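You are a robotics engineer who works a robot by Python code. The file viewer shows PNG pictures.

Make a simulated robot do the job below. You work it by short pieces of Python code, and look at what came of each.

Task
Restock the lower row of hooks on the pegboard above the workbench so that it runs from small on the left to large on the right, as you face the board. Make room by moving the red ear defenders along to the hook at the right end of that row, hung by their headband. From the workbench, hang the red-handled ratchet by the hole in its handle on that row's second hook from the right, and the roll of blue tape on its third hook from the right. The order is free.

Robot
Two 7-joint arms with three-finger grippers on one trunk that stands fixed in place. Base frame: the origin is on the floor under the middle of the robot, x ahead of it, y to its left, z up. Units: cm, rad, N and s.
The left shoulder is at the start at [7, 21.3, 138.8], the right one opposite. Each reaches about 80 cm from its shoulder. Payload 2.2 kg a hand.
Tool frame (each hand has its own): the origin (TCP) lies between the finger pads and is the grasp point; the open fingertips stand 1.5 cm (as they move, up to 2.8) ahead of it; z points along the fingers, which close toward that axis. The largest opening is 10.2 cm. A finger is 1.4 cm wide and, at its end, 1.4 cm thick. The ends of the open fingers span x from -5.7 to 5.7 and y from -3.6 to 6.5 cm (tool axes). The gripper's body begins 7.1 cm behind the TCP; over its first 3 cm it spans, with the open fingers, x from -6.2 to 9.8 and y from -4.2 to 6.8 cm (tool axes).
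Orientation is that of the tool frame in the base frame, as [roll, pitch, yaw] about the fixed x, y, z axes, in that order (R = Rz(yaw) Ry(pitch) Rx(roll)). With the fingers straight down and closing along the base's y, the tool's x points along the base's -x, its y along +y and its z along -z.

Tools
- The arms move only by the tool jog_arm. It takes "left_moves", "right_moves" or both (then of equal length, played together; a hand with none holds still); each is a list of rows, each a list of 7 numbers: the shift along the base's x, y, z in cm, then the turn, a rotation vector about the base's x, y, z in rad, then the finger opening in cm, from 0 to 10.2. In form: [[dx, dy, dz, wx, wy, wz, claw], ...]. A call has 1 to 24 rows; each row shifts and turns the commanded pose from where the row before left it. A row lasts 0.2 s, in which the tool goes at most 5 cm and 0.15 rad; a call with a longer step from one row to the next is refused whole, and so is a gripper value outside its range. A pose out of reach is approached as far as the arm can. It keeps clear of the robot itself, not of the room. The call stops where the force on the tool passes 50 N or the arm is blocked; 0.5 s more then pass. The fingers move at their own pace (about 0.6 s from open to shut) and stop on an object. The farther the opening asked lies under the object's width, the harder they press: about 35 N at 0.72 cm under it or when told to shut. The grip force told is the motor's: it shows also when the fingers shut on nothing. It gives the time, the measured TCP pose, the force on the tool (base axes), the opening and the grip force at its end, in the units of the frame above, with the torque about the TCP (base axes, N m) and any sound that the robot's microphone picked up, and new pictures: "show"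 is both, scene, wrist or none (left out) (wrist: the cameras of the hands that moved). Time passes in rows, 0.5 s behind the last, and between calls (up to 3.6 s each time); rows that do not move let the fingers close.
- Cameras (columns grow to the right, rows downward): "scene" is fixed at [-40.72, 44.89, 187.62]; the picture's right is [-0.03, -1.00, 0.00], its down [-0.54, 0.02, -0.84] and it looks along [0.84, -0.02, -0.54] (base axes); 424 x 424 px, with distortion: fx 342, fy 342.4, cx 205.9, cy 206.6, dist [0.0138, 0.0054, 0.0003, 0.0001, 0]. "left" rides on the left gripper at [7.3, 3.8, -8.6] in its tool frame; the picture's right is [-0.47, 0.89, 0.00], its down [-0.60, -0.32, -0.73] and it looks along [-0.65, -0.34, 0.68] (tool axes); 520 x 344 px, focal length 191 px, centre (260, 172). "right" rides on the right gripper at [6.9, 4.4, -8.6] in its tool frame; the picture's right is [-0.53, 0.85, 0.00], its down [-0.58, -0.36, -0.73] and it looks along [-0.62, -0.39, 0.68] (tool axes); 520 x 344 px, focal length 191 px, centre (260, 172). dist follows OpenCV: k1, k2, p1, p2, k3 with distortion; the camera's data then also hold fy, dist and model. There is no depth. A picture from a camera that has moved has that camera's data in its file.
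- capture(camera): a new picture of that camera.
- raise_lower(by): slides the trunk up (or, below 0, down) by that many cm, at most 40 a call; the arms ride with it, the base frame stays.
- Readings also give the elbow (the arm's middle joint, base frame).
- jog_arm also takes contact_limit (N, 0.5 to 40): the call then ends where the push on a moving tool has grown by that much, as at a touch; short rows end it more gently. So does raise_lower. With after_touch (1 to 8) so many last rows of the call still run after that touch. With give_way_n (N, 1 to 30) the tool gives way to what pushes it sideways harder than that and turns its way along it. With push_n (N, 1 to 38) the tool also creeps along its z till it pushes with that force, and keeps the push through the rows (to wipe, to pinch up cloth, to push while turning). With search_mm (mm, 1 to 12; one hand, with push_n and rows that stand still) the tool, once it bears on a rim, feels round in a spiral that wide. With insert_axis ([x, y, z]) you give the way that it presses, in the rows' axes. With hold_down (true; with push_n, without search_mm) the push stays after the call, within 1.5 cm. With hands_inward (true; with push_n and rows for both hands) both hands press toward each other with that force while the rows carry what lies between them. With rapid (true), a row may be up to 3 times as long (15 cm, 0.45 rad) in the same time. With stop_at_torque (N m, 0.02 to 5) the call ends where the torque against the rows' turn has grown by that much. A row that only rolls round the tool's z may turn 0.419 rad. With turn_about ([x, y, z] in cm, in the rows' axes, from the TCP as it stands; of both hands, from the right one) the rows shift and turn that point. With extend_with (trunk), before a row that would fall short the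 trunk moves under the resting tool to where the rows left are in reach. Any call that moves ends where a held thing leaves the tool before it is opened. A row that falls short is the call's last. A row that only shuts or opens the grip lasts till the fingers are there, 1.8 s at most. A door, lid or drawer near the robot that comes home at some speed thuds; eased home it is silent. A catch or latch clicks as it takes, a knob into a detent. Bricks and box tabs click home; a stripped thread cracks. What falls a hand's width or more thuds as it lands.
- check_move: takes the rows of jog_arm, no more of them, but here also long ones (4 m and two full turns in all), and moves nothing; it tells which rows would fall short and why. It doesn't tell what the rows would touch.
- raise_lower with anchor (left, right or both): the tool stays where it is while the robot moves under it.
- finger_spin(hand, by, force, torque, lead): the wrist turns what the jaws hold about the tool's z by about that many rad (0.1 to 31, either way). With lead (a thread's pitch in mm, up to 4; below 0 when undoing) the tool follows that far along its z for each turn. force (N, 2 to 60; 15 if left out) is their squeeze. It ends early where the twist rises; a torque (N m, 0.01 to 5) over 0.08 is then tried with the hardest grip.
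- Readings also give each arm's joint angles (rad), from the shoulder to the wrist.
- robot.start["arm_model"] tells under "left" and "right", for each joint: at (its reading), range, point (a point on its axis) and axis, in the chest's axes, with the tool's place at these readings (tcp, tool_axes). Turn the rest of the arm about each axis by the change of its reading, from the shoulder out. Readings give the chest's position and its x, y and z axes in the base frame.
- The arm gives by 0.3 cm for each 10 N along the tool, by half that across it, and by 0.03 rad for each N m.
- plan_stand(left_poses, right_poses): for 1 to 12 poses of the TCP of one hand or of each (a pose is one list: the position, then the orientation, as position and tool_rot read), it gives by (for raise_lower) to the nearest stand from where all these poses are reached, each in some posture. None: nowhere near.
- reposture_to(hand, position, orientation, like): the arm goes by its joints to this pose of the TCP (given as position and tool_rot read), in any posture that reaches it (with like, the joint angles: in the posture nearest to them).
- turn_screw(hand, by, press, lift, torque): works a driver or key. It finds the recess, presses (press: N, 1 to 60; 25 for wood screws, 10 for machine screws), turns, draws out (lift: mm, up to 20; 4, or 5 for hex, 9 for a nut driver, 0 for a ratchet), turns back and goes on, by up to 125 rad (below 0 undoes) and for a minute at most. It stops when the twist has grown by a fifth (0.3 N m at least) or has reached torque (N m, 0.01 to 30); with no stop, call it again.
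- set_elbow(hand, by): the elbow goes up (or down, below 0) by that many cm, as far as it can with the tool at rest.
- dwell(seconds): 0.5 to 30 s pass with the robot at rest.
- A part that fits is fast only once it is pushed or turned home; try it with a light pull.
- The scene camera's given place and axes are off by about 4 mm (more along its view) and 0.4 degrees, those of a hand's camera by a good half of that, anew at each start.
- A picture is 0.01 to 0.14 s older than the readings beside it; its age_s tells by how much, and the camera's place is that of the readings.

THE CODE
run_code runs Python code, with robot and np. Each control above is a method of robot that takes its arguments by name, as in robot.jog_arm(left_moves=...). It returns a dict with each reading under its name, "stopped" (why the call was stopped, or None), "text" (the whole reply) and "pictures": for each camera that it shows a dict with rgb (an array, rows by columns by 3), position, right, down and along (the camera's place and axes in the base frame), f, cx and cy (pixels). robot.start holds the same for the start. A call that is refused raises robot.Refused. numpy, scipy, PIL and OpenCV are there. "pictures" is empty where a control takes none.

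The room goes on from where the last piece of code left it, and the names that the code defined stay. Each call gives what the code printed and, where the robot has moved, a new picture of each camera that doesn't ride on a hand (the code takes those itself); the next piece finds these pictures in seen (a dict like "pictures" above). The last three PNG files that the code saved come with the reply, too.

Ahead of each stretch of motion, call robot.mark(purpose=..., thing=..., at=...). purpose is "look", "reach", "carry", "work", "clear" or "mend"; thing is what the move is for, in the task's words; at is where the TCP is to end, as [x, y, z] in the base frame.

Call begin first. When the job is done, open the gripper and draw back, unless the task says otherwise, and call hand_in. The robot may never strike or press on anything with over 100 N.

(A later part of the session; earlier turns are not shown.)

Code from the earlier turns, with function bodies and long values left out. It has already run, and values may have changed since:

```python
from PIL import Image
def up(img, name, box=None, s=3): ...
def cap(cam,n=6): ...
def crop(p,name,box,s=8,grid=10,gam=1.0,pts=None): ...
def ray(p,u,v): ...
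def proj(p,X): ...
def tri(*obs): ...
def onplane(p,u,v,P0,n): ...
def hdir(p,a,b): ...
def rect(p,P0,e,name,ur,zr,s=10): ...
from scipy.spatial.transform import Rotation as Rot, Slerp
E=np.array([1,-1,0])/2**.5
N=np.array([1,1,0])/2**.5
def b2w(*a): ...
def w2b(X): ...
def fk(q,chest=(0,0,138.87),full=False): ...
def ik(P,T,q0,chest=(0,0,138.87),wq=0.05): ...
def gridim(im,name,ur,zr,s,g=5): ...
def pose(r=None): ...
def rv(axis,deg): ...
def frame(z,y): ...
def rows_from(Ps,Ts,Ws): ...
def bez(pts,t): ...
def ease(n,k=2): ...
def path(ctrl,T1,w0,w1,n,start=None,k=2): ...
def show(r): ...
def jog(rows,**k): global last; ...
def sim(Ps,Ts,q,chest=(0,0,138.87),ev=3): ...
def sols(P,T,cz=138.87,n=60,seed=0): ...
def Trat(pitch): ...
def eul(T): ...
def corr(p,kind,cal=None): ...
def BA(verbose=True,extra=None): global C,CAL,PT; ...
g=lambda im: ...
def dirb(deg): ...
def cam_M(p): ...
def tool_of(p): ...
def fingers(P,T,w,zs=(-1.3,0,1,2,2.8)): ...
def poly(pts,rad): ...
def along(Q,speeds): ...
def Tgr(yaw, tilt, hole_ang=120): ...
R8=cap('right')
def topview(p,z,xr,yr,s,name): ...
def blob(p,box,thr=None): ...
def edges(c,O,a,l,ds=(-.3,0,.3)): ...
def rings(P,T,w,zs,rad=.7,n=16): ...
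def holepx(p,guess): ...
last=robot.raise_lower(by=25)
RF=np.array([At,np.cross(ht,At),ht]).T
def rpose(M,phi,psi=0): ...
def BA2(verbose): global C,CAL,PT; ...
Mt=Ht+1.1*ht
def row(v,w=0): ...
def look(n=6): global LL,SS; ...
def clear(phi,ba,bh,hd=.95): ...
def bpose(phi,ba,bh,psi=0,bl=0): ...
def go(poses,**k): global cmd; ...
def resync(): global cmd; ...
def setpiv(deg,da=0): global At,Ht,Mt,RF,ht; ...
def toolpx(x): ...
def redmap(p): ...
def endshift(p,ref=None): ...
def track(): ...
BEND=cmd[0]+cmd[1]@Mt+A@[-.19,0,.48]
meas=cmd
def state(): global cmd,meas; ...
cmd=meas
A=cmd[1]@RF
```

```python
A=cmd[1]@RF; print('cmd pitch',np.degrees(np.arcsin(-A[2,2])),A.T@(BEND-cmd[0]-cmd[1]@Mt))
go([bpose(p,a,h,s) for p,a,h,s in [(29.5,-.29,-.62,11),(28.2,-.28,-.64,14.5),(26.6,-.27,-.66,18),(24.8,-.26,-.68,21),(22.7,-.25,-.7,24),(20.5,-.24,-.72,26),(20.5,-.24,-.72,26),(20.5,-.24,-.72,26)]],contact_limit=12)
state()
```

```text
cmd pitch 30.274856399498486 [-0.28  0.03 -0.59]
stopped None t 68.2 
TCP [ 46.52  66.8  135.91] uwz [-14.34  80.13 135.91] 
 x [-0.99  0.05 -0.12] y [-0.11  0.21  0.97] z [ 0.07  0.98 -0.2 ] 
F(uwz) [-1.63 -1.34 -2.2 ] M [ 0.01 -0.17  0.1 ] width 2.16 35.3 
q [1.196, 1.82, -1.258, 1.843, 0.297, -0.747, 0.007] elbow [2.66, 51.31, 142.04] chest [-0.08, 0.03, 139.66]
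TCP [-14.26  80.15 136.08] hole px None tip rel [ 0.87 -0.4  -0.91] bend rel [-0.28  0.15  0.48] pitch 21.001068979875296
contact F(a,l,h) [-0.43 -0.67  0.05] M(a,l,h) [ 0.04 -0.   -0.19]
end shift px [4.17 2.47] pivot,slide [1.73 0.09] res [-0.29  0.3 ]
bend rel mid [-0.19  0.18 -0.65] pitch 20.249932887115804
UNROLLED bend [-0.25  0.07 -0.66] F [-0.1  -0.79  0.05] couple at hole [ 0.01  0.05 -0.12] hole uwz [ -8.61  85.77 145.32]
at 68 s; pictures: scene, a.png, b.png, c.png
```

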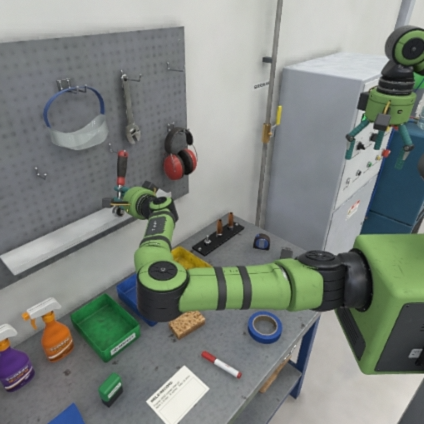

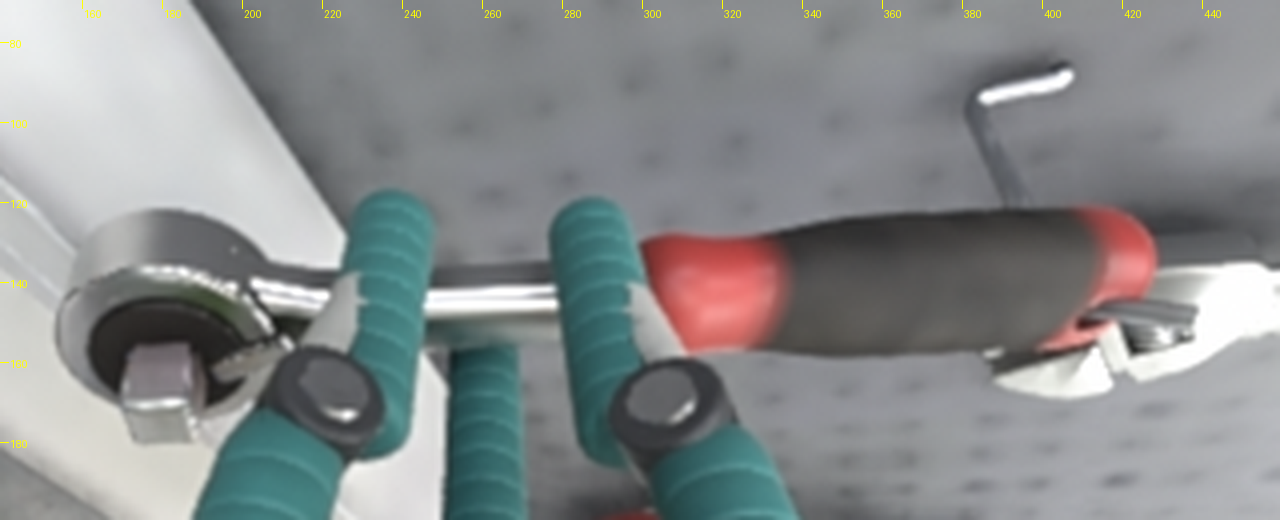

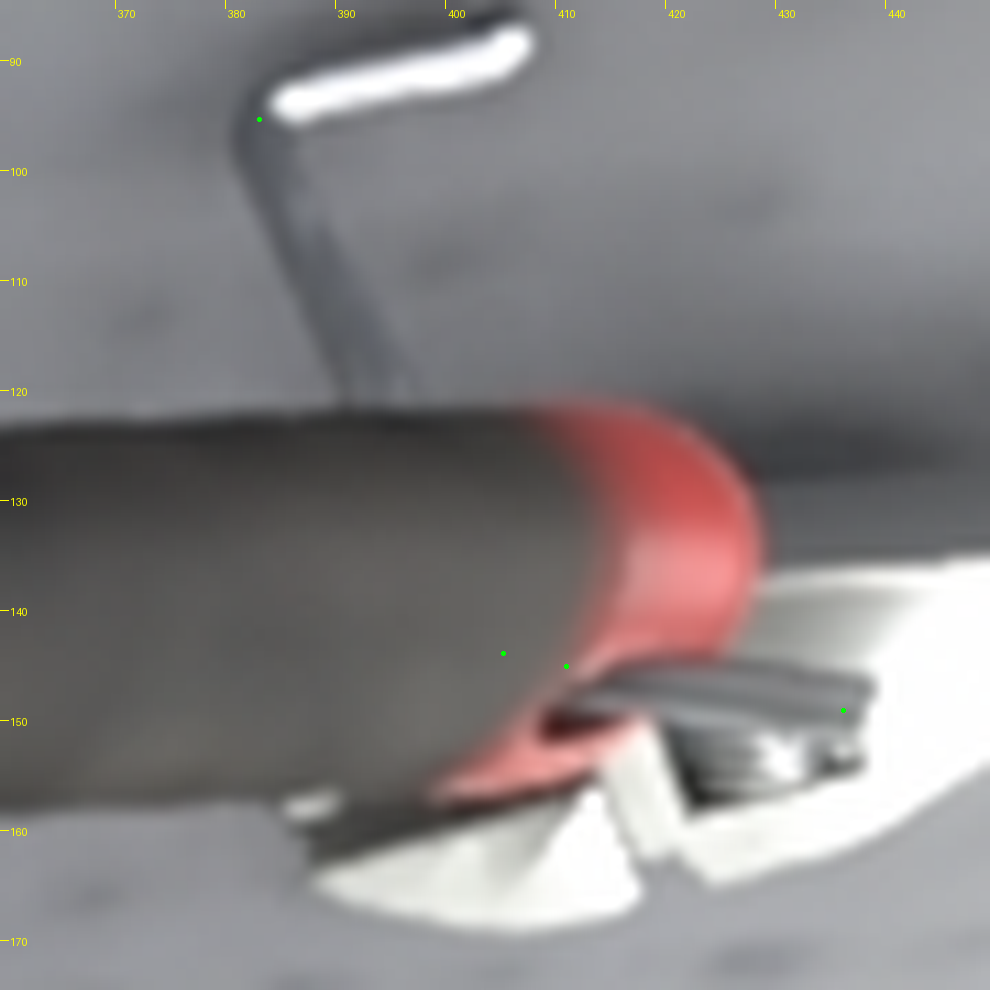

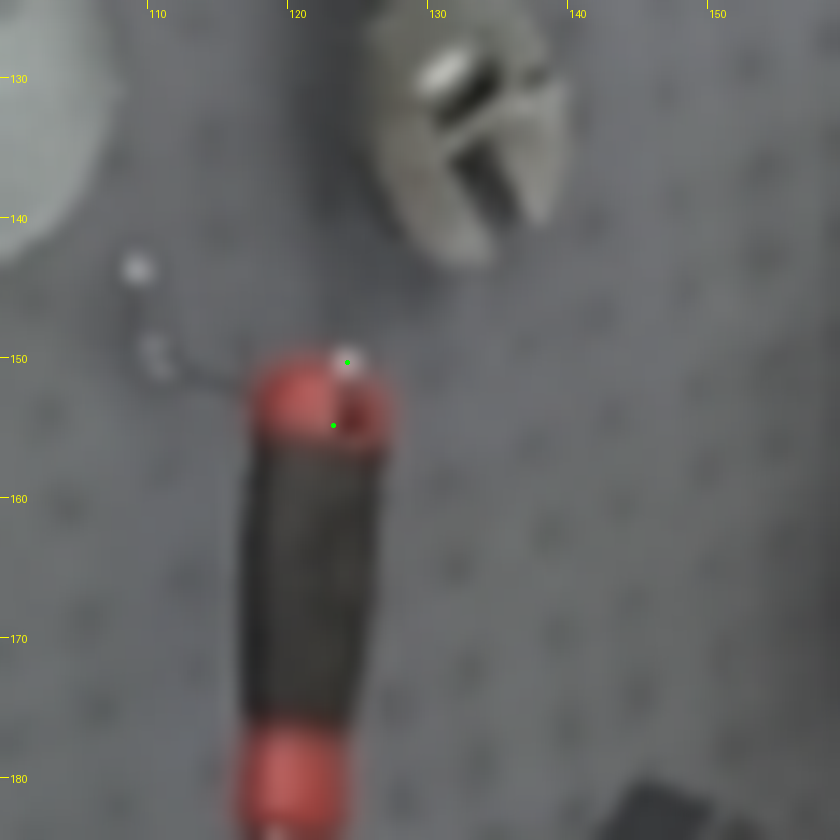

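```python
def spose(w,phi,psi,dz=0): return rpose(b2w(-8.58,w,145.31-.052*(w-85.07)+dz),phi,psi)
M=cmd[0]+cmd[1]@Mt; print(w2b(M))
ps=[spose(*a) for a in [(85.85,18,26,.02),(86.0,15,25.5,.01),(86.2,12,25),(86.45,9,24),(86.8,6.5,22),(87.2,4.5,19),(87.7,3.5,15),(88.2,3,11),(88.7,2.5,7),(89.1,2,3.5),(89.35,2,1),(89.45,2,0,-.05)]]
robot.mark(purpose='carry',thing='red-handled ratchet',at=list(map(float,ps[-1][0])))
go(ps,contact_limit=8)
state(); crop(LL,'b.png',(0,0,520,344),s=3,grid=20); crop(SS,'c.png',(80,125,180,225),s=9)
```

```text
[ -8.52  85.68 145.36]
stopped None t 73.0 
TCP [ 55.2   67.75 132.87] uwz [ -8.87  86.94 132.87] 
 x [-0.85  0.08 -0.52] y [-0.52 -0.1   0.85] z [0.01 0.99 0.13] 
F(uwz) [-0.64 -0.49 -1.8 ] M [-0.07  0.06  0.  ] width 2.16 35.2 
q [1.206, 1.454, -1.47, 1.485, -0.417, -0.892, 1.007] elbow [12.95, 50.88, 137.55] chest [-0.03, 0.01, 139.66]
TCP [ -9.05  86.99 133.  ] hole px None tip rel [ 1.73  0.11 -4.08] bend rel [ 0.07  0.1  -3.18] pitch 2.041286179750436
contact F(a,l,h) [ 0.14 -0.63 -0.51] M(a,l,h) [ 0.   -0.07  0.06]
end shift px [3.69 2.88] pivot,slide [1.85 0.04] res [-0.12  0.13]
bend rel mid [ 0.25  0.02 -4.4 ] pitch 1.957815675454976
UNROLLED bend [ 0.25 -0.04 -4.4 ] F [ 0.13 -0.64 -0.5 ] couple at hole [-0.01 -0.09  0.12] hole uwz [ -8.5   89.46 144.91]
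at 73 s; pictures: scene, a.png, b.png, c.png
```

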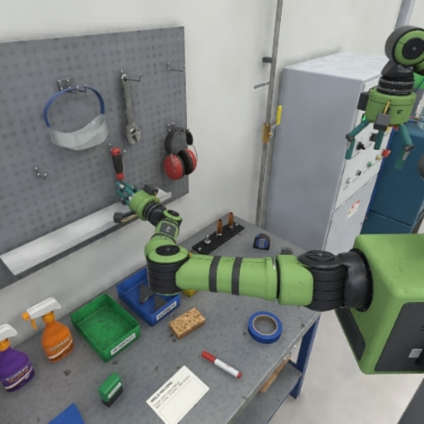

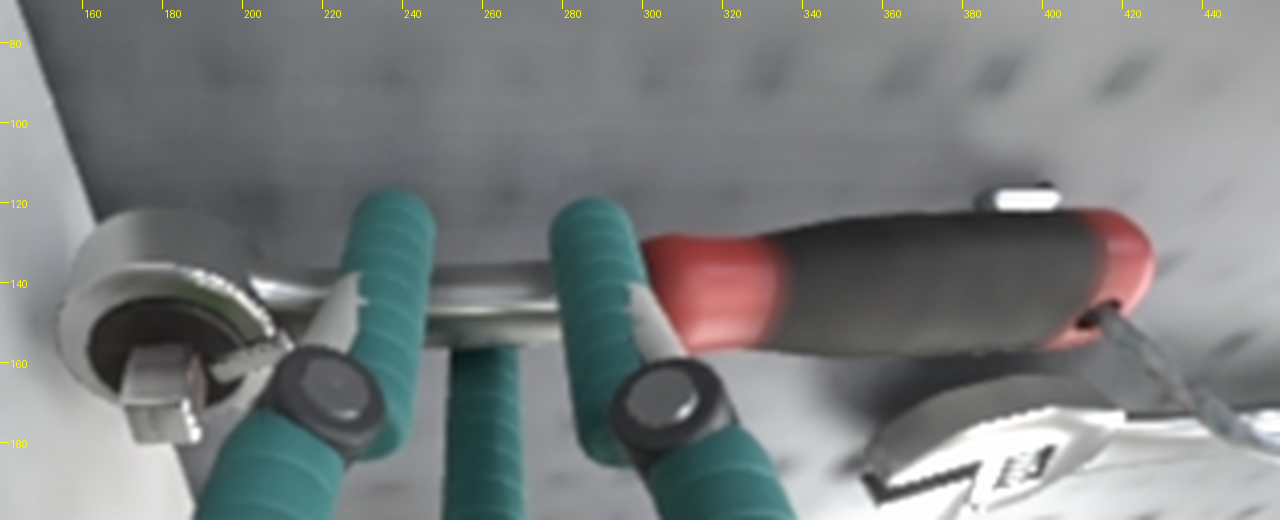

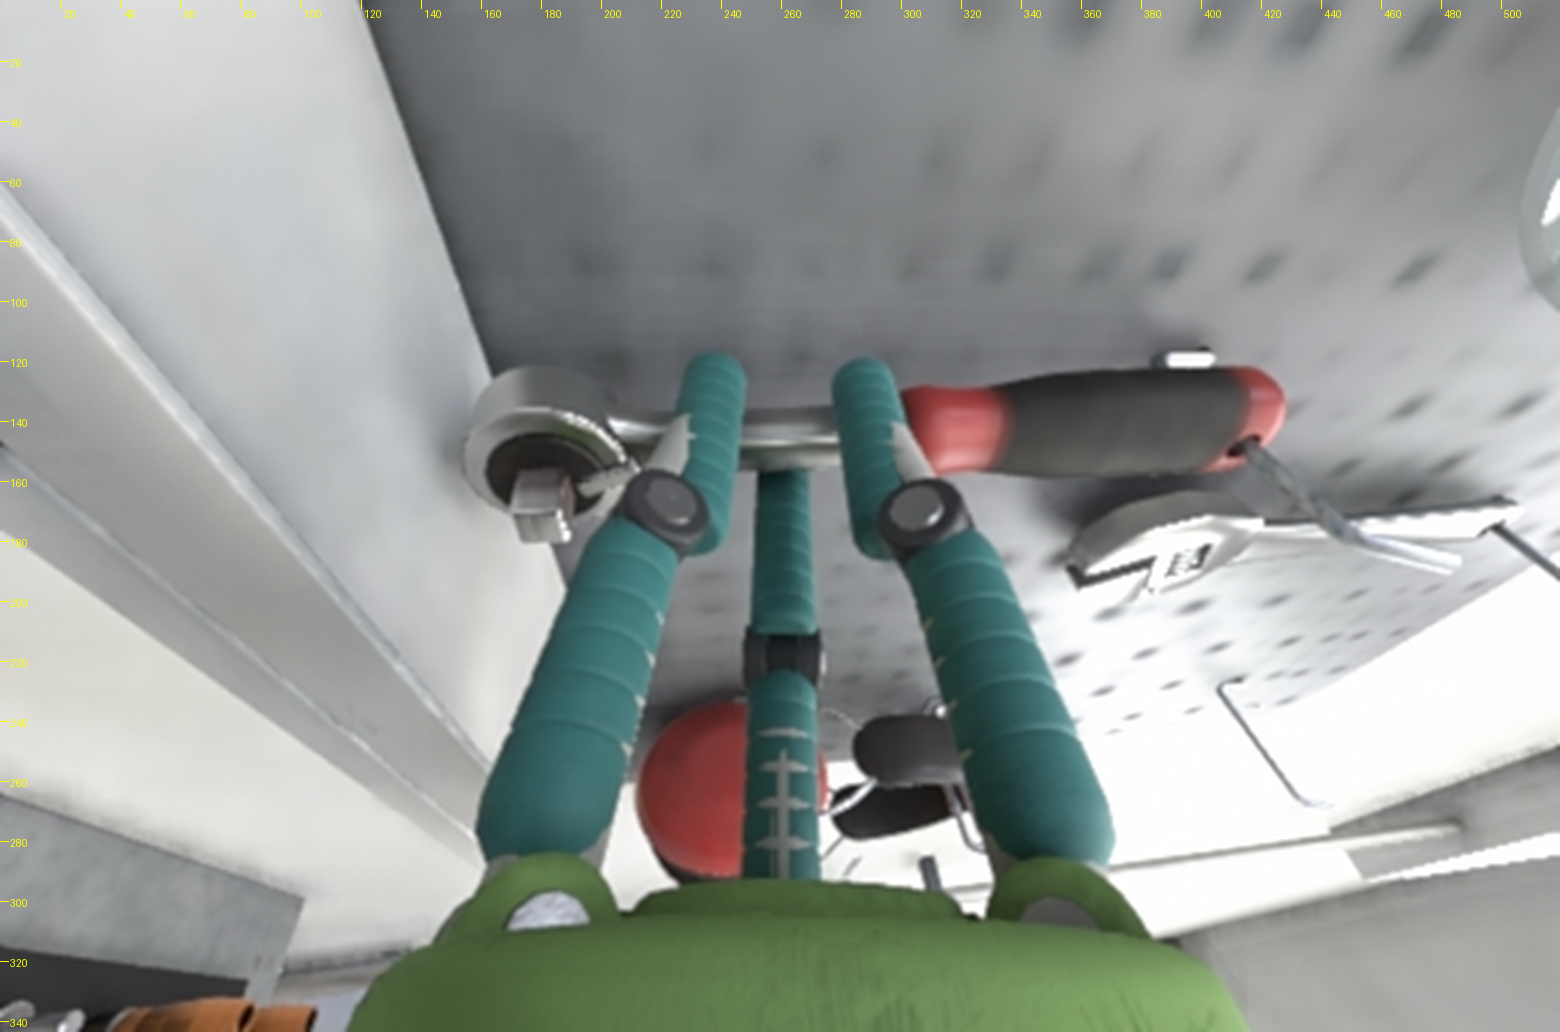

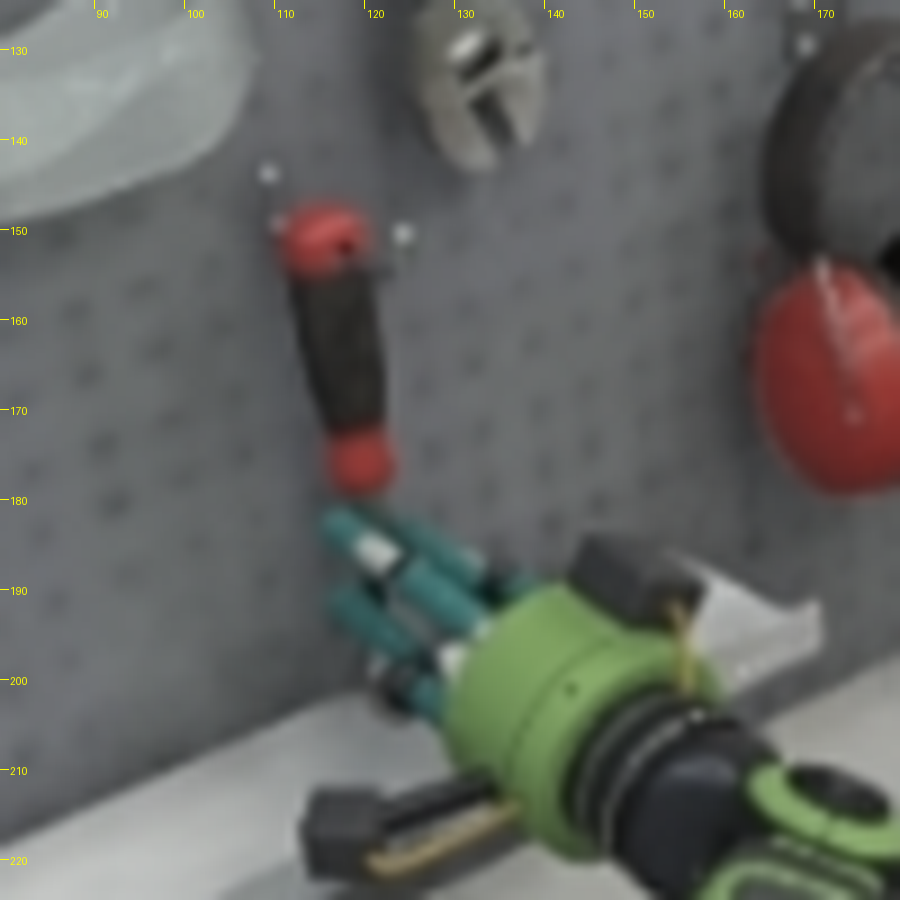

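```python
topview(C['L0'],92.6,(26,41),(15,30),50,'a.png'); topview(C['L7'],92.6,(26,41),(15,30),50,'b.png'); topview(corr(R8,'r'),92.6,(26,41),(15,30),50,'c.png')
Image.fromarray(np.hstack([np.array(Image.open(f)) for f in('a.png','b.png','c.png')])).save('d.png')
import os
for f in('a.png','b.png','c.png'): os.remove(f)
T_tb=frame(N,dirb(-30)); T_t=rv(E,-90)@T_tb; print(T_t)
Ct=np.array([33.57,22.58,0]); G_t=Ct-4.9*T_t[:,1]+[0,0,93.0]; print(G_t)
P0,T0=cmd
Pr=P0-9.5*N
r1=[row([0,0,-.05],4.2)]+[row(-N*d,4.2) for d in (1.5,2.6,3,2.4)]
pa=path([Pr-14*N,G_t+[0,0,22],G_t+[0,0,7]],T_t,4.2,5,18,start=(Pr+[0,0,-.05],T0),k=2); r2=rows_from(*pa)
print(np.linalg.norm(np.array(r2)[:,:3],axis=1).max())
print(robot.check_move(left_moves=r1+r2+[row([0,0,-7],5)])['text'])
q=sim(pa[0],pa[1],np.array(last['left_joint angles']),(0,0,139.7))
```

```text
[[-0.97  0.26  0.  ]
 [ 0.26  0.97  0.  ]
 [-0.    0.   -1.  ]]
[32.3  17.85 93.  ]
3.8243532994206095
left hand would fall short: row 11, 12, 13, 14, 15, 16, 17, 18, 19, 20, 21, 22, 23, 24 (row 11: joint 4 at its end (1 is at the shoulder); short by 3.2 cm and 0.087 rad; another posture of the arm reaches the last pose; with extend_with the robot looks for a place from which the rows are in reach)
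0 [ 1.17  1.65 -1.52  1.94 -0.4  -1.18  0.97] 0.0 elbow [  7.61  51.62 139.61]
3 [ 1.19  1.75 -1.48  2.27 -0.12 -1.31  0.8 ] 0.0 elbow [  4.59  51.5  140.97]
6 [ 1.2   1.64 -1.37  2.51  0.3  -1.63  0.69] 1.52 elbow [  7.76  51.61 140.01]
9 [ 1.06  1.27 -1.13  2.51  0.71 -2.01  0.79] 3.57 elbow [ 17.47  49.4  135.19]
12 [ 1.04  1.04 -1.27  2.51  0.9  -2.01  1.07] 2.14 elbow [ 22.63  45.98 131.58]
15 [ 0.74  0.91 -1.19  2.42  0.84 -1.82  1.07] 0.0 elbow [ 21.62  43.56 125.21]
18 [ 0.63  0.89 -1.21  2.2   0.89 -1.57  0.94] 0.0 elbow [ 20.27  43.04 123.26]
at 73 s; pictures: scene
```

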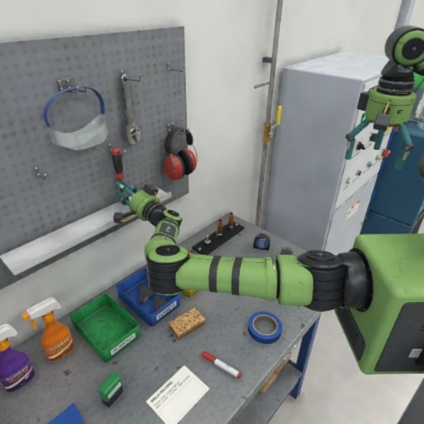

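```python
pa=path([b2w(-6,72,127),b2w(6,50,106),G_t+[0,0,7]],T_t,4.2,5,18,start=(Pr+[0,0,-.05],T0),k=2); r2=rows_from(*pa)
print(np.linalg.norm(np.array(r2)[:,:3],axis=1).max())
print(robot.check_move(left_moves=r1+r2+[row([0,0,-7],5)])['text'])
q=sim(pa[0],pa[1],np.array(last['left_joint angles']),(0,0,139.7))
Image.open('d.png').resize((1650,550)).save('e.png')
```

```text
3.614399509237533
every row is in reach
0 [ 1.17  1.65 -1.52  1.94 -0.4  -1.18  0.97] 0.0 elbow [  7.61  51.62 139.61]
3 [ 1.15  1.64 -1.53  2.13 -0.19 -1.29  0.87] 0.0 elbow [  7.68  51.62 139.53]
6 [ 1.14  1.56 -1.54  2.31  0.1  -1.47  0.81] 0.0 elbow [ 10.01  51.45 138.42]
9 [ 1.12  1.4  -1.55  2.39  0.38 -1.59  0.87] 0.0 elbow [ 14.17  50.57 136.29]
12 [ 1.07  1.22 -1.55  2.37  0.64 -1.6   0.97] 0.0 elbow [ 18.57  48.61 133.39]
15 [ 0.98  1.03 -1.54  2.28  0.85 -1.51  1.05] 0.0 elbow [ 21.93  45.76 129.81]
18 [ 0.92  0.92 -1.54  2.2   0.96 -1.41  1.06] 0.0 elbow [ 23.29  43.66 127.3 ]
at 73 s; pictures: scene, e.png
```

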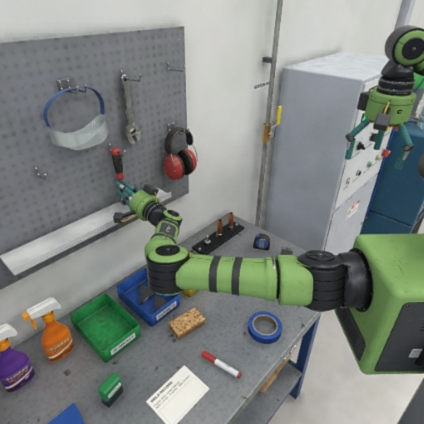

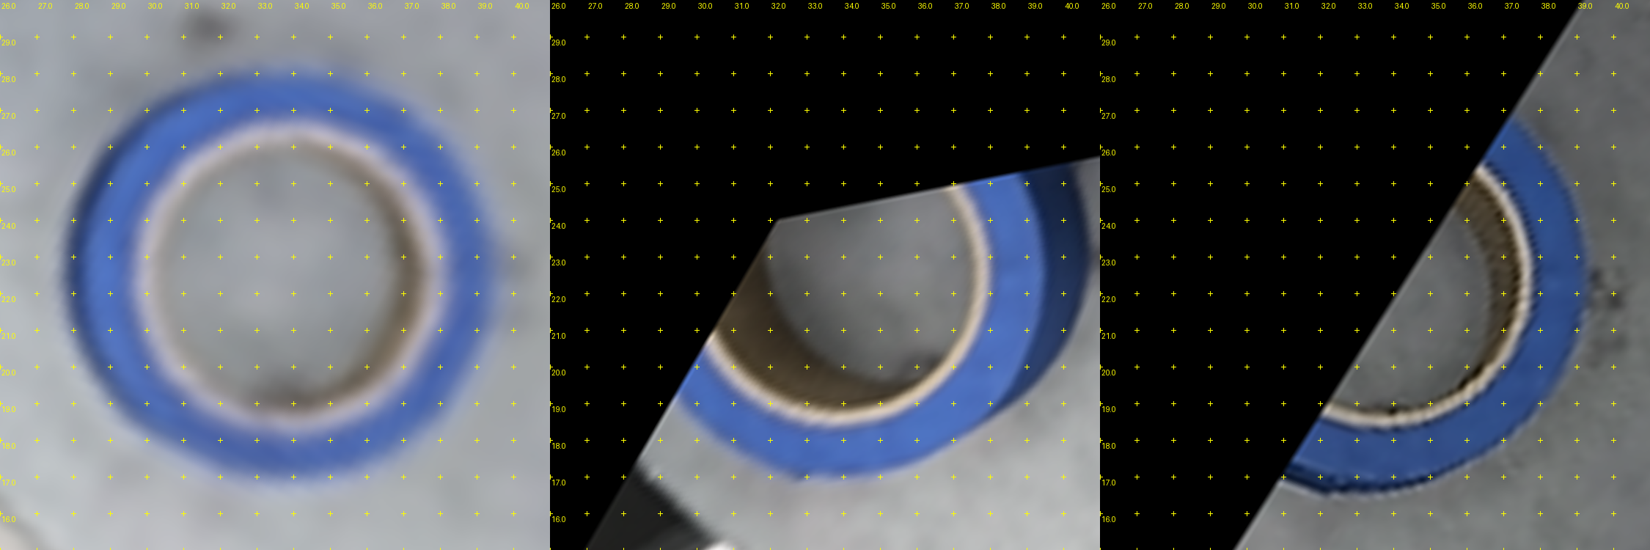

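```python
Ct=np.array([33.8,22.6,0]); G_t=Ct-5.08*T_t[:,1]+[0,0,93.1]
pa=path([b2w(-6,72,127),b2w(6,50,106),G_t+[0,0,6.5]],T_t,4.2,5,18,start=(Pr+[0,0,-.05],T0),k=2); r2=rows_from(*pa)
robot.mark(purpose='clear',thing='red-handled ratchet',at=list(map(float,Pr)))
jog(r1); L20=cap('left',3); crop(L20,'a.png',(0,0,520,344),s=2,grid=20)
if last['stopped'] is None and np.linalg.norm(last['left_force'])<3:
    robot.mark(purpose='reach',thing='roll of blue tape',at=list(map(float,G_t)))
    jog(r2); cmd=(pa[0][-1],T_t)
    L21=cap('left'); c21=corr(L21,'l'); crop(L21,'b.png',(0,0,520,344),s=2,grid=20); topview(c21,92.45,(26,41),(15,30),50,'c.png'); print(tool_of(L21)[0],cmd[0])
```

```text
stopped None t 75.6 
TCP [ 48.53  61.07 132.9 ] uwz [ -8.87  77.5  132.9 ] 
 x [-0.85  0.08 -0.52] y [-0.52 -0.1   0.85] z [0.01 0.99 0.13] 
F(uwz) [-0.85 -0.14  0.3 ] M [0.01 0.04 0.01] width 3.98 0.1 
q [1.141, 1.648, -1.489, 1.941, -0.398, -1.166, 0.981] elbow [7.82, 51.49, 139.43] chest [0.05, 0.03, 139.65]
stopped None t 79.7 
TCP [32.5  17.6  99.49] uwz [10.54 35.43 99.49] 
 x [-0.86 -0.5  -0.01] y [-0.5   0.86 -0.  ] z [ 0.01  0.   -1.  ] 
F(uwz) [-0.57  0.28 -1.1 ] M [-0.03 -0.03  0.02] width 4.54 0.1 
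q [0.962, 0.916, -1.6, 2.185, 0.96, -1.375, 1.077] elbow [23.96, 43.49, 127.6] chest [0.05, 0.01, 139.7]
[32.63 17.67 99.4 ] [32.49 17.69 99.6 ]
at 80 s; pictures: scene, a.png, b.png, c.png
```

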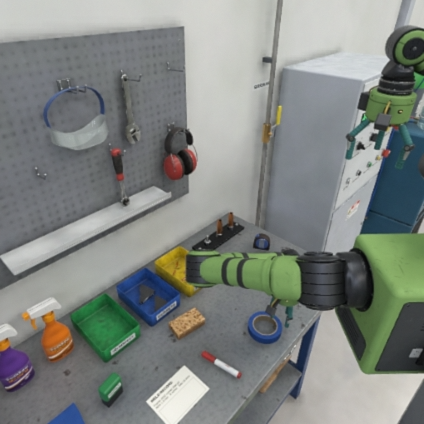

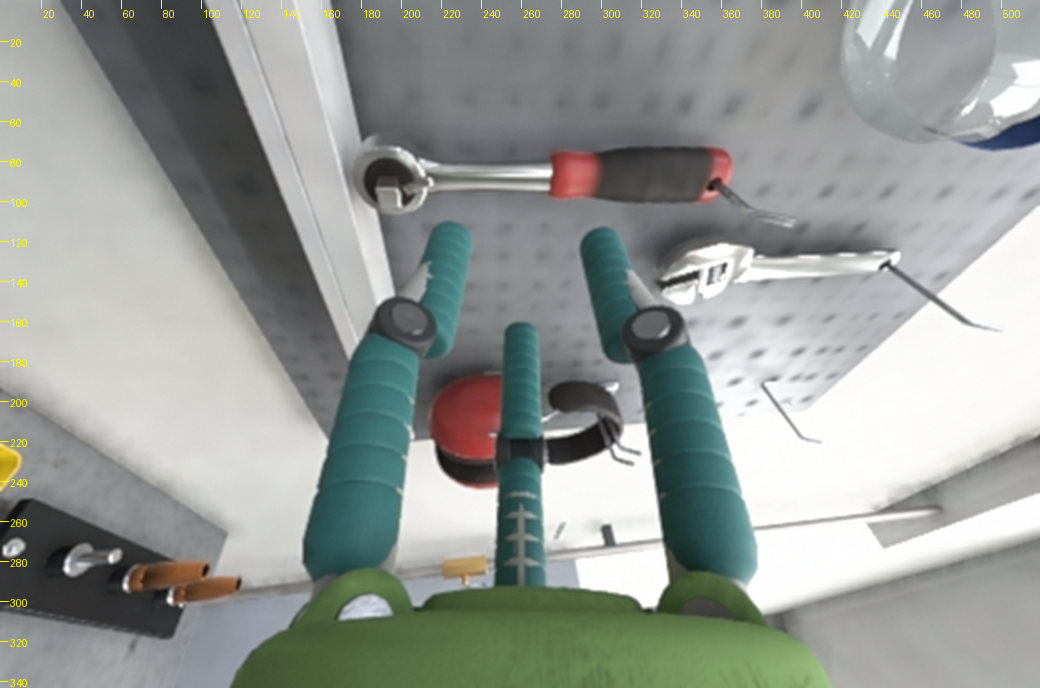

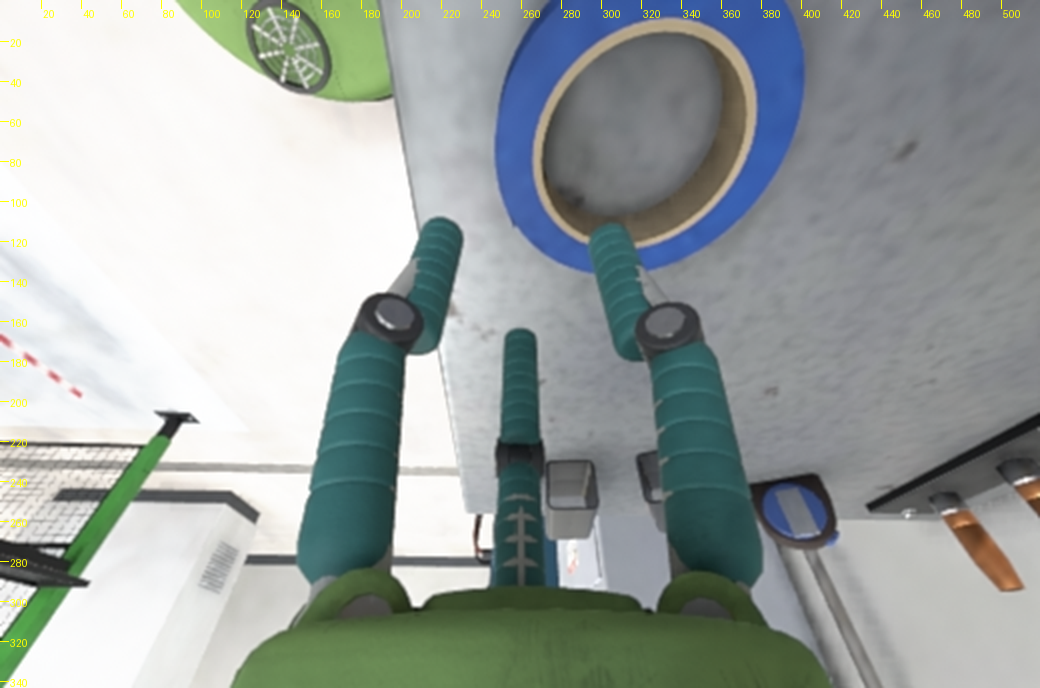

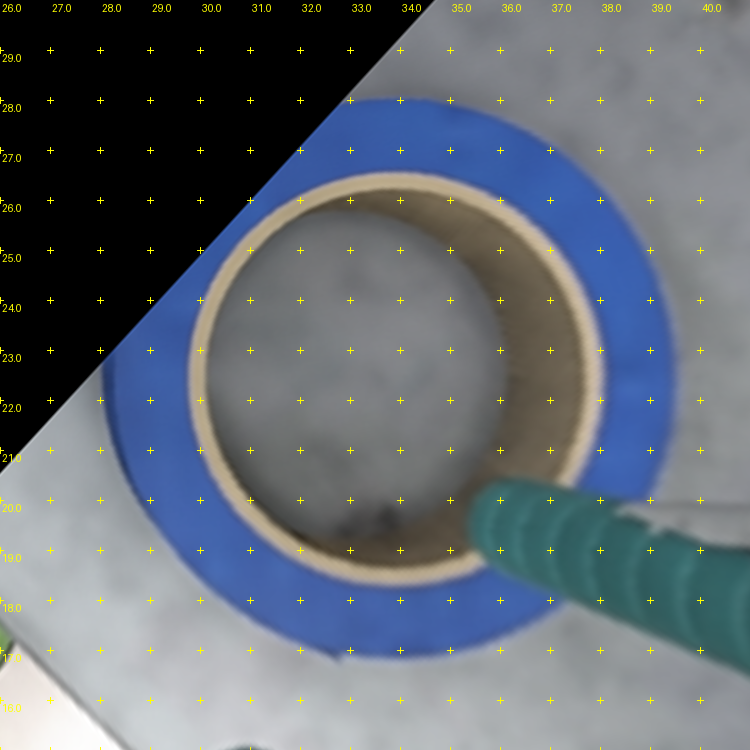

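```python
rows=[row([-.02,-.06,-1.5],4.7),row([-.02,-.06,-2.2],4.7),row([0,0,-1.8],4.7),row([0,0,-.85],4.7),row([0,0,0],3.4),row([0,0,0],0)]
jog(rows)
L22=cap('left'); c22=corr(L22,'l'); crop(L22,'b.png',(0,0,520,344),s=2,grid=20); topview(c22,92.45,(26,41),(15,30),50,'c.png'); print(tool_of(L22)[0])
```

```text
stopped None t 81.8 
TCP [32.45 17.44 93.23] uwz [10.61 35.28 93.23] 
 x [-0.86 -0.5  -0.  ] y [-0.5   0.86 -0.  ] z [ 0.  0. -1.] 
F(uwz) [ 0.49 -0.64 -0.1 ] M [0.06 0.04 0.  ] width 1.92 35.1 
q [0.852, 0.846, -1.642, 2.016, 0.846, -1.258, 1.047] elbow [23.65, 42.22, 124.93] chest [0.03, 0.02, 139.7]
[32.44 17.47 93.1 ]
at 82 s; pictures: scene, b.png, c.png
```

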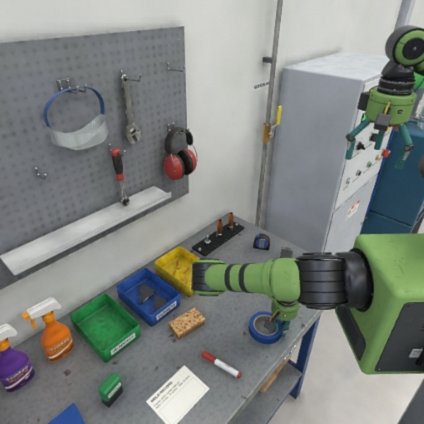

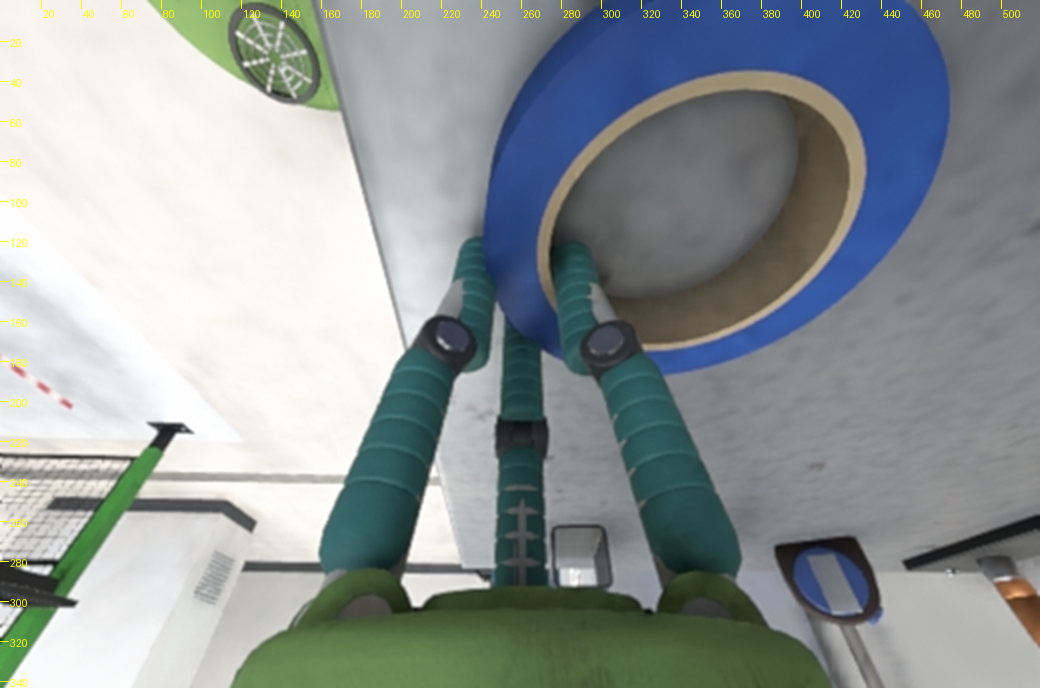

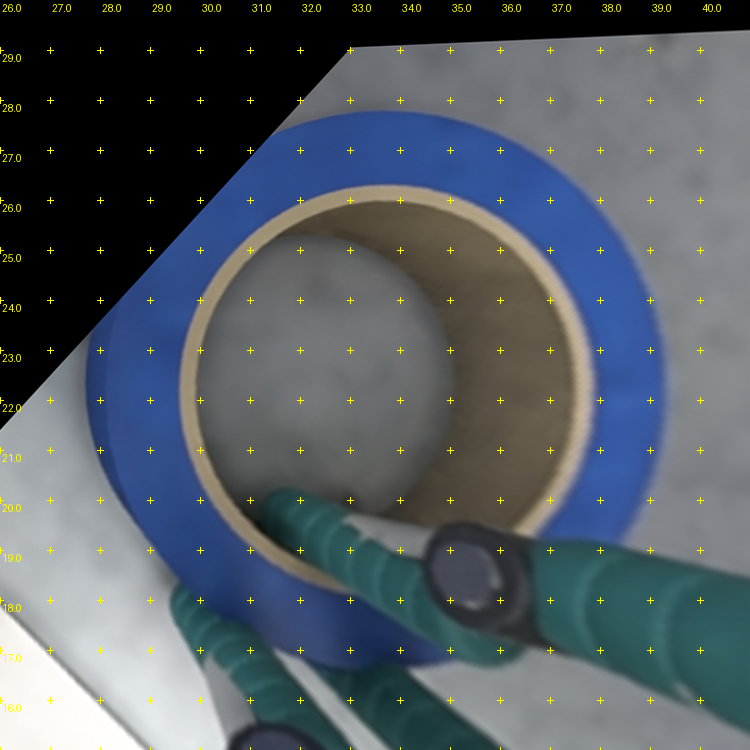

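```python
st=tool_of(L22)
def tpose(w,zc,u=-31.4): return b2w(u,w,zc)-4.9*T_tb[:,1]
Pp=tpose(81.5,144.6)
pa=path([st[0]+[0,0,16],b2w(-2,62,112),b2w(-26,68,138),Pp],T_tb,0,0,24,start=st,k=3)
# keep the tape level over the first few centimetres of the lift
s=np.r_[0,0,ease(23,3)]; sr=Slerp([0,1],Rot.from_matrix([st[1],T_tb])); Ts=[sr(min(1,x)).as_matrix() for x in s[:1].tolist()+s[2:].tolist()]
rows=rows_from(pa[0],Ts,pa[2]); print(np.linalg.norm(np.array(rows)[:,:3],axis=1).max(),len(rows)); print(w2b(np.array(pa[0]))[::2])
t=robot.check_move(left_moves=rows)['text']; print(t)
q=sim(pa[0],Ts,np.array(last['left_joint angles']),(0,0,139.7)); sim([tpose(88.2,144.6),tpose(88.2,141.4)],[T_tb]*2,q,(0,0,139.7))
if 'every row' in t:
    robot.mark(purpose='carry',thing='roll of blue tape',at=list(map(float,tpose(88.2,141.45))))
    jog(rows); cmd=(Pp,T_tb)
    L23=cap('left'); c23=corr(L23,'l'); crop(L23,'a.png',(0,0,520,344),s=3,grid=20,pts=[proj(c23,PT[n]) for n in('h1tip','h1bend','h1knee')]); print(w2b(tool_of(L23)[0]),w2b(Pp))
```

```text
3.819645344833005 24
[[ 10.58  35.29  93.1 ]
 [ 10.46  35.54  95.56]
 [  8.94  38.25 101.31]
 [  5.83  42.96 106.43]
 [  2.02  47.91 110.82]
 [ -2.2   52.71 115.01]
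 [ -6.66  57.27 119.21]
 [-11.28  61.59 123.5 ]
 [-15.96  65.74 127.88]
 [-20.61  69.89 132.3 ]
 [-25.03  74.38 136.61]
 [-28.21  79.24 139.7 ]
 [-28.95  81.5  140.36]]
left hand would fall short: row 11 (row 11: joint 4 at its end (1 is at the shoulder); short by 1.8 cm and 0.035 rad; another posture of the arm reaches the last pose; with extend_with the robot looks for a place from which the rows are in reach)
0 [ 0.85  0.84 -1.64  2.01  0.84 -1.25  1.05] 0.0 elbow [ 23.5   41.95 124.85]
3 [ 0.93  0.91 -1.61  2.17  0.87 -1.38  1.09] 0.0 elbow [ 23.47  43.45 127.17]
6 [ 1.07  1.15 -1.56  2.39  0.86 -1.55  1.04] 0.0 elbow [ 20.07  47.7  132.52]
9 [ 1.15  1.46 -1.52  2.5   0.76 -1.55  0.86] 0.0 elbow [ 12.76  50.98 137.31]
12 [ 1.17  1.78 -1.45  2.51  0.64 -1.39  0.65] 0.0 elbow [  3.8   51.41 141.42]
15 [ 1.22  2.05 -1.43  2.41  0.52 -1.1   0.5 ] 0.0 elbow [ -3.4   49.46 144.  ]
18 [ 1.28  2.17 -1.43  2.2   0.39 -0.81  0.44] 0.0 elbow [ -6.88  47.87 144.28]
21 [ 1.4   2.11 -1.46  1.85  0.2  -0.53  0.44] 0.0 elbow [ -5.81  48.67 142.18]
24 [ 1.54  1.99 -1.53  1.61  0.03 -0.41  0.5 ] 0.0 elbow [ -2.73  50.02 140.1 ]
0 [ 1.52  1.76 -1.52  1.25  0.05 -0.27  0.48] 0.0 elbow [  4.02  51.48 140.  ]
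1 [ 1.69  1.76 -1.75  1.24 -0.22 -0.27  0.75] 0.0 elbow [  4.09  51.47 138.84]
at 82 s; pictures: scene
```

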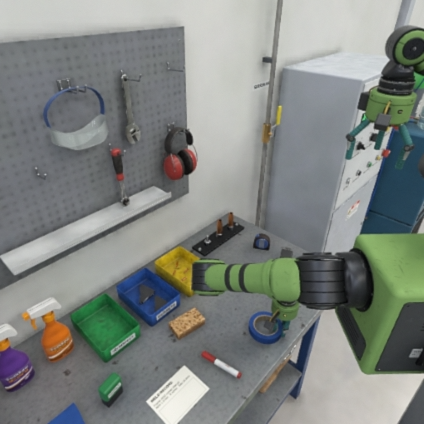

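```python
pa=path([st[0]+[0,0,13],b2w(0,72,108),b2w(-25,70,137),Pp],T_tb,0,0,24,start=st,k=3)
rows=rows_from(pa[0],Ts,pa[2]); print(np.linalg.norm(np.array(rows)[:,:3],axis=1).max(),len(rows)); print(w2b(np.array(pa[0]))[::2])
t=robot.check_move(left_moves=rows)['text']; print(t)
if 'every row' in t:
    robot.mark(purpose='carry',thing='roll of blue tape',at=list(map(float,tpose(88.2,141.45))))
    jog(rows); cmd=(Pp,T_tb)
    L23=cap('left'); c23=corr(L23,'l'); crop(L23,'a.png',(0,0,520,344),s=3,grid=20,pts=[proj(c23,PT[n]) for n in('h1tip','h1bend','h1knee')]); print(w2b(tool_of(L23)[0]),w2b(Pp))
```

```text
3.810864435962291 24
[[ 10.58  35.29  93.1 ]
 [ 10.43  35.78  95.5 ]
 [  8.89  39.86 100.35]
 [  6.12  45.62 104.49]
 [  2.73  51.26 108.33]
 [ -1.13  56.51 112.28]
 [ -5.37  61.26 116.47]
 [ -9.89  65.45 120.94]
 [-14.6   69.14 125.66]
 [-19.4   72.45 130.57]
 [-24.17  75.76 135.51]
 [-27.93  79.48 139.4 ]
 [-28.95  81.5  140.36]]
every row is in reach
stopped None t 87.2 
TCP [ 37.32  78.34 140.53] uwz [-29.01  81.78 140.53] 
 x [-0.87 -0.01 -0.5 ] y [-0.5   0.    0.87] z [-0.    1.   -0.01] 
F(uwz) [-0.35 -0.92 -1.5 ] M [-0.02 -0.04 -0.01] width 1.92 34.6 
q [1.485, 1.984, -1.501, 1.602, 0.03, -0.408, 0.531] elbow [-2.6, 49.95, 141.08] chest [0.05, 0.06, 139.9]
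[-29.03  81.83 140.64] [-28.95  81.5  140.36]
at 87 s; pictures: scene, a.png
```

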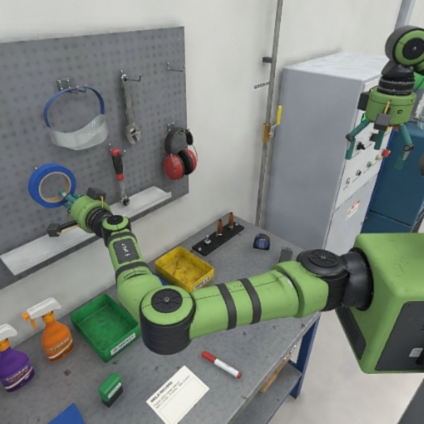

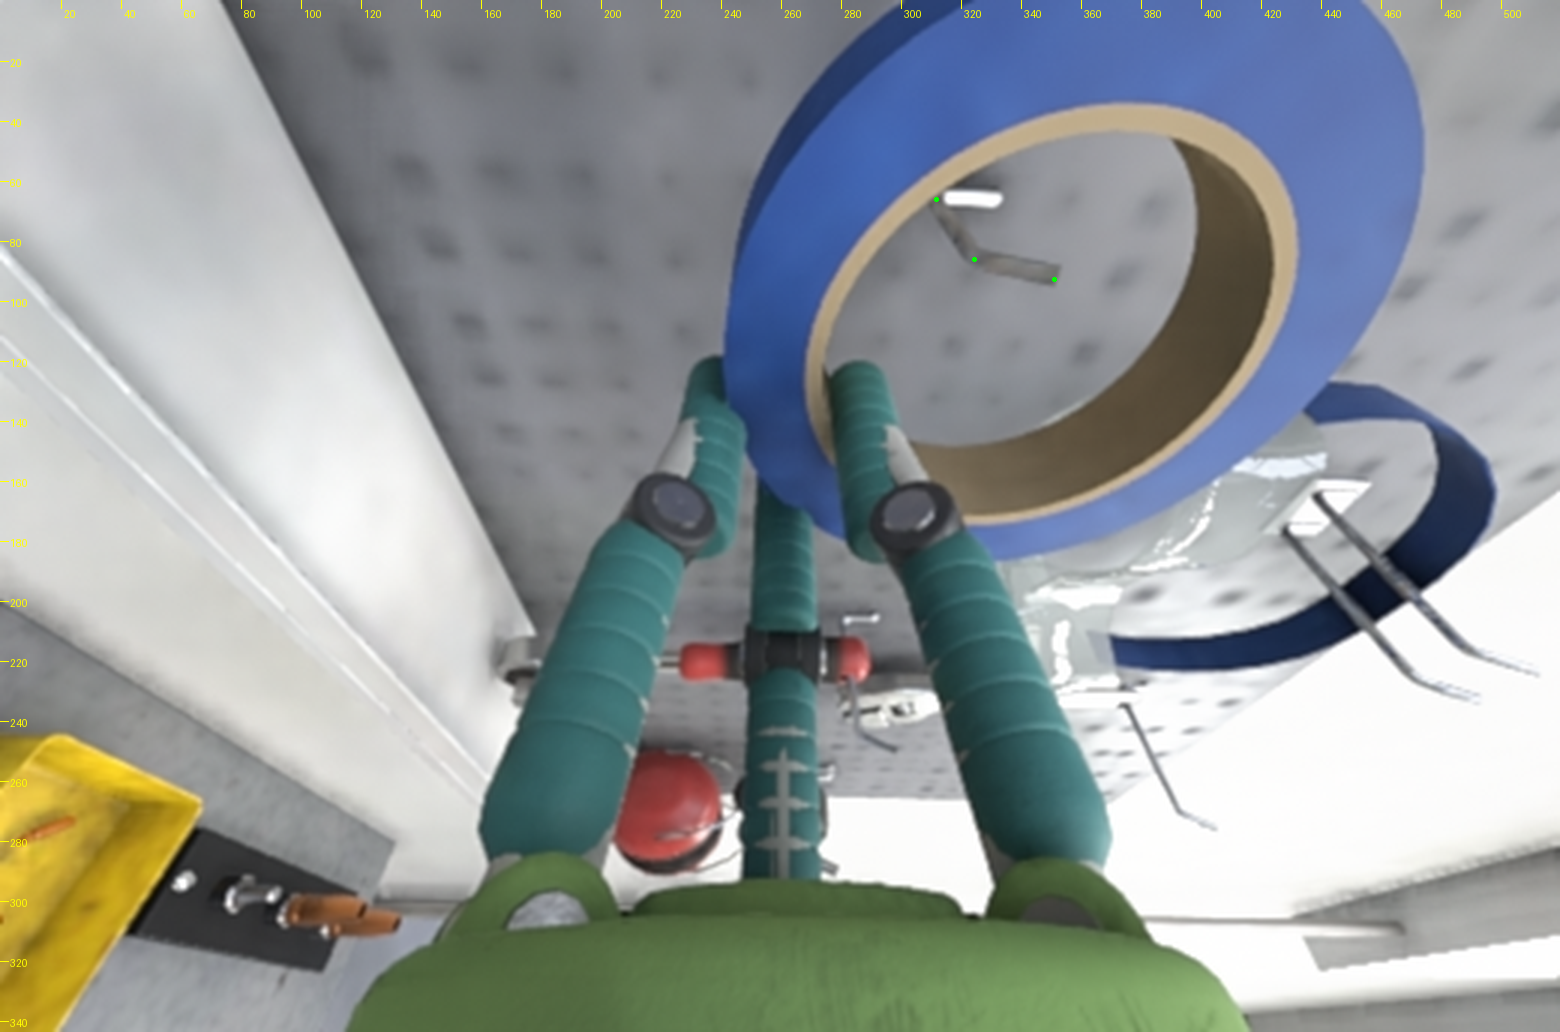

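```python
P0=b2w(-29.02,81.8,140.58); Pend=tpose(88.15,141.45)
Q=poly([P0,tpose(88.15,144.6),Pend],[1.4]); Ps=along(Q,[1,1.7,1.9,1.6,1.2,1,.7,.4,.2])
jog(rows_from(Ps,[T_tb]*len(Ps),[0]*len(Ps))); cmd=(Pend,T_tb)
L24=cap('left'); S24=cap('scene'); crop(L24,'a.png',(0,0,520,344),s=3,grid=20); crop(S24,'b.png',(10,140,110,240),s=9); print(w2b(tool_of(L24)[0]))
```

```text
stopped None t 89.5 
TCP [ 41.75  82.55 137.15] uwz [-28.85  87.89 137.15] 
 x [-0.87 -0.   -0.5 ] y [-0.5  -0.    0.87] z [-0.  1.  0.] 
F(uwz) [0.21 0.64 0.4 ] M [-0.05 -0.01 -0.03] width 1.92 34.9 
q [1.653, 1.768, -1.726, 1.257, -0.265, -0.286, 0.808] elbow [3.78, 51.68, 138.98] chest [0.06, 0.02, 139.9]
[-28.93  88.01 137.26]
at 89 s; pictures: scene, a.png, b.png
```

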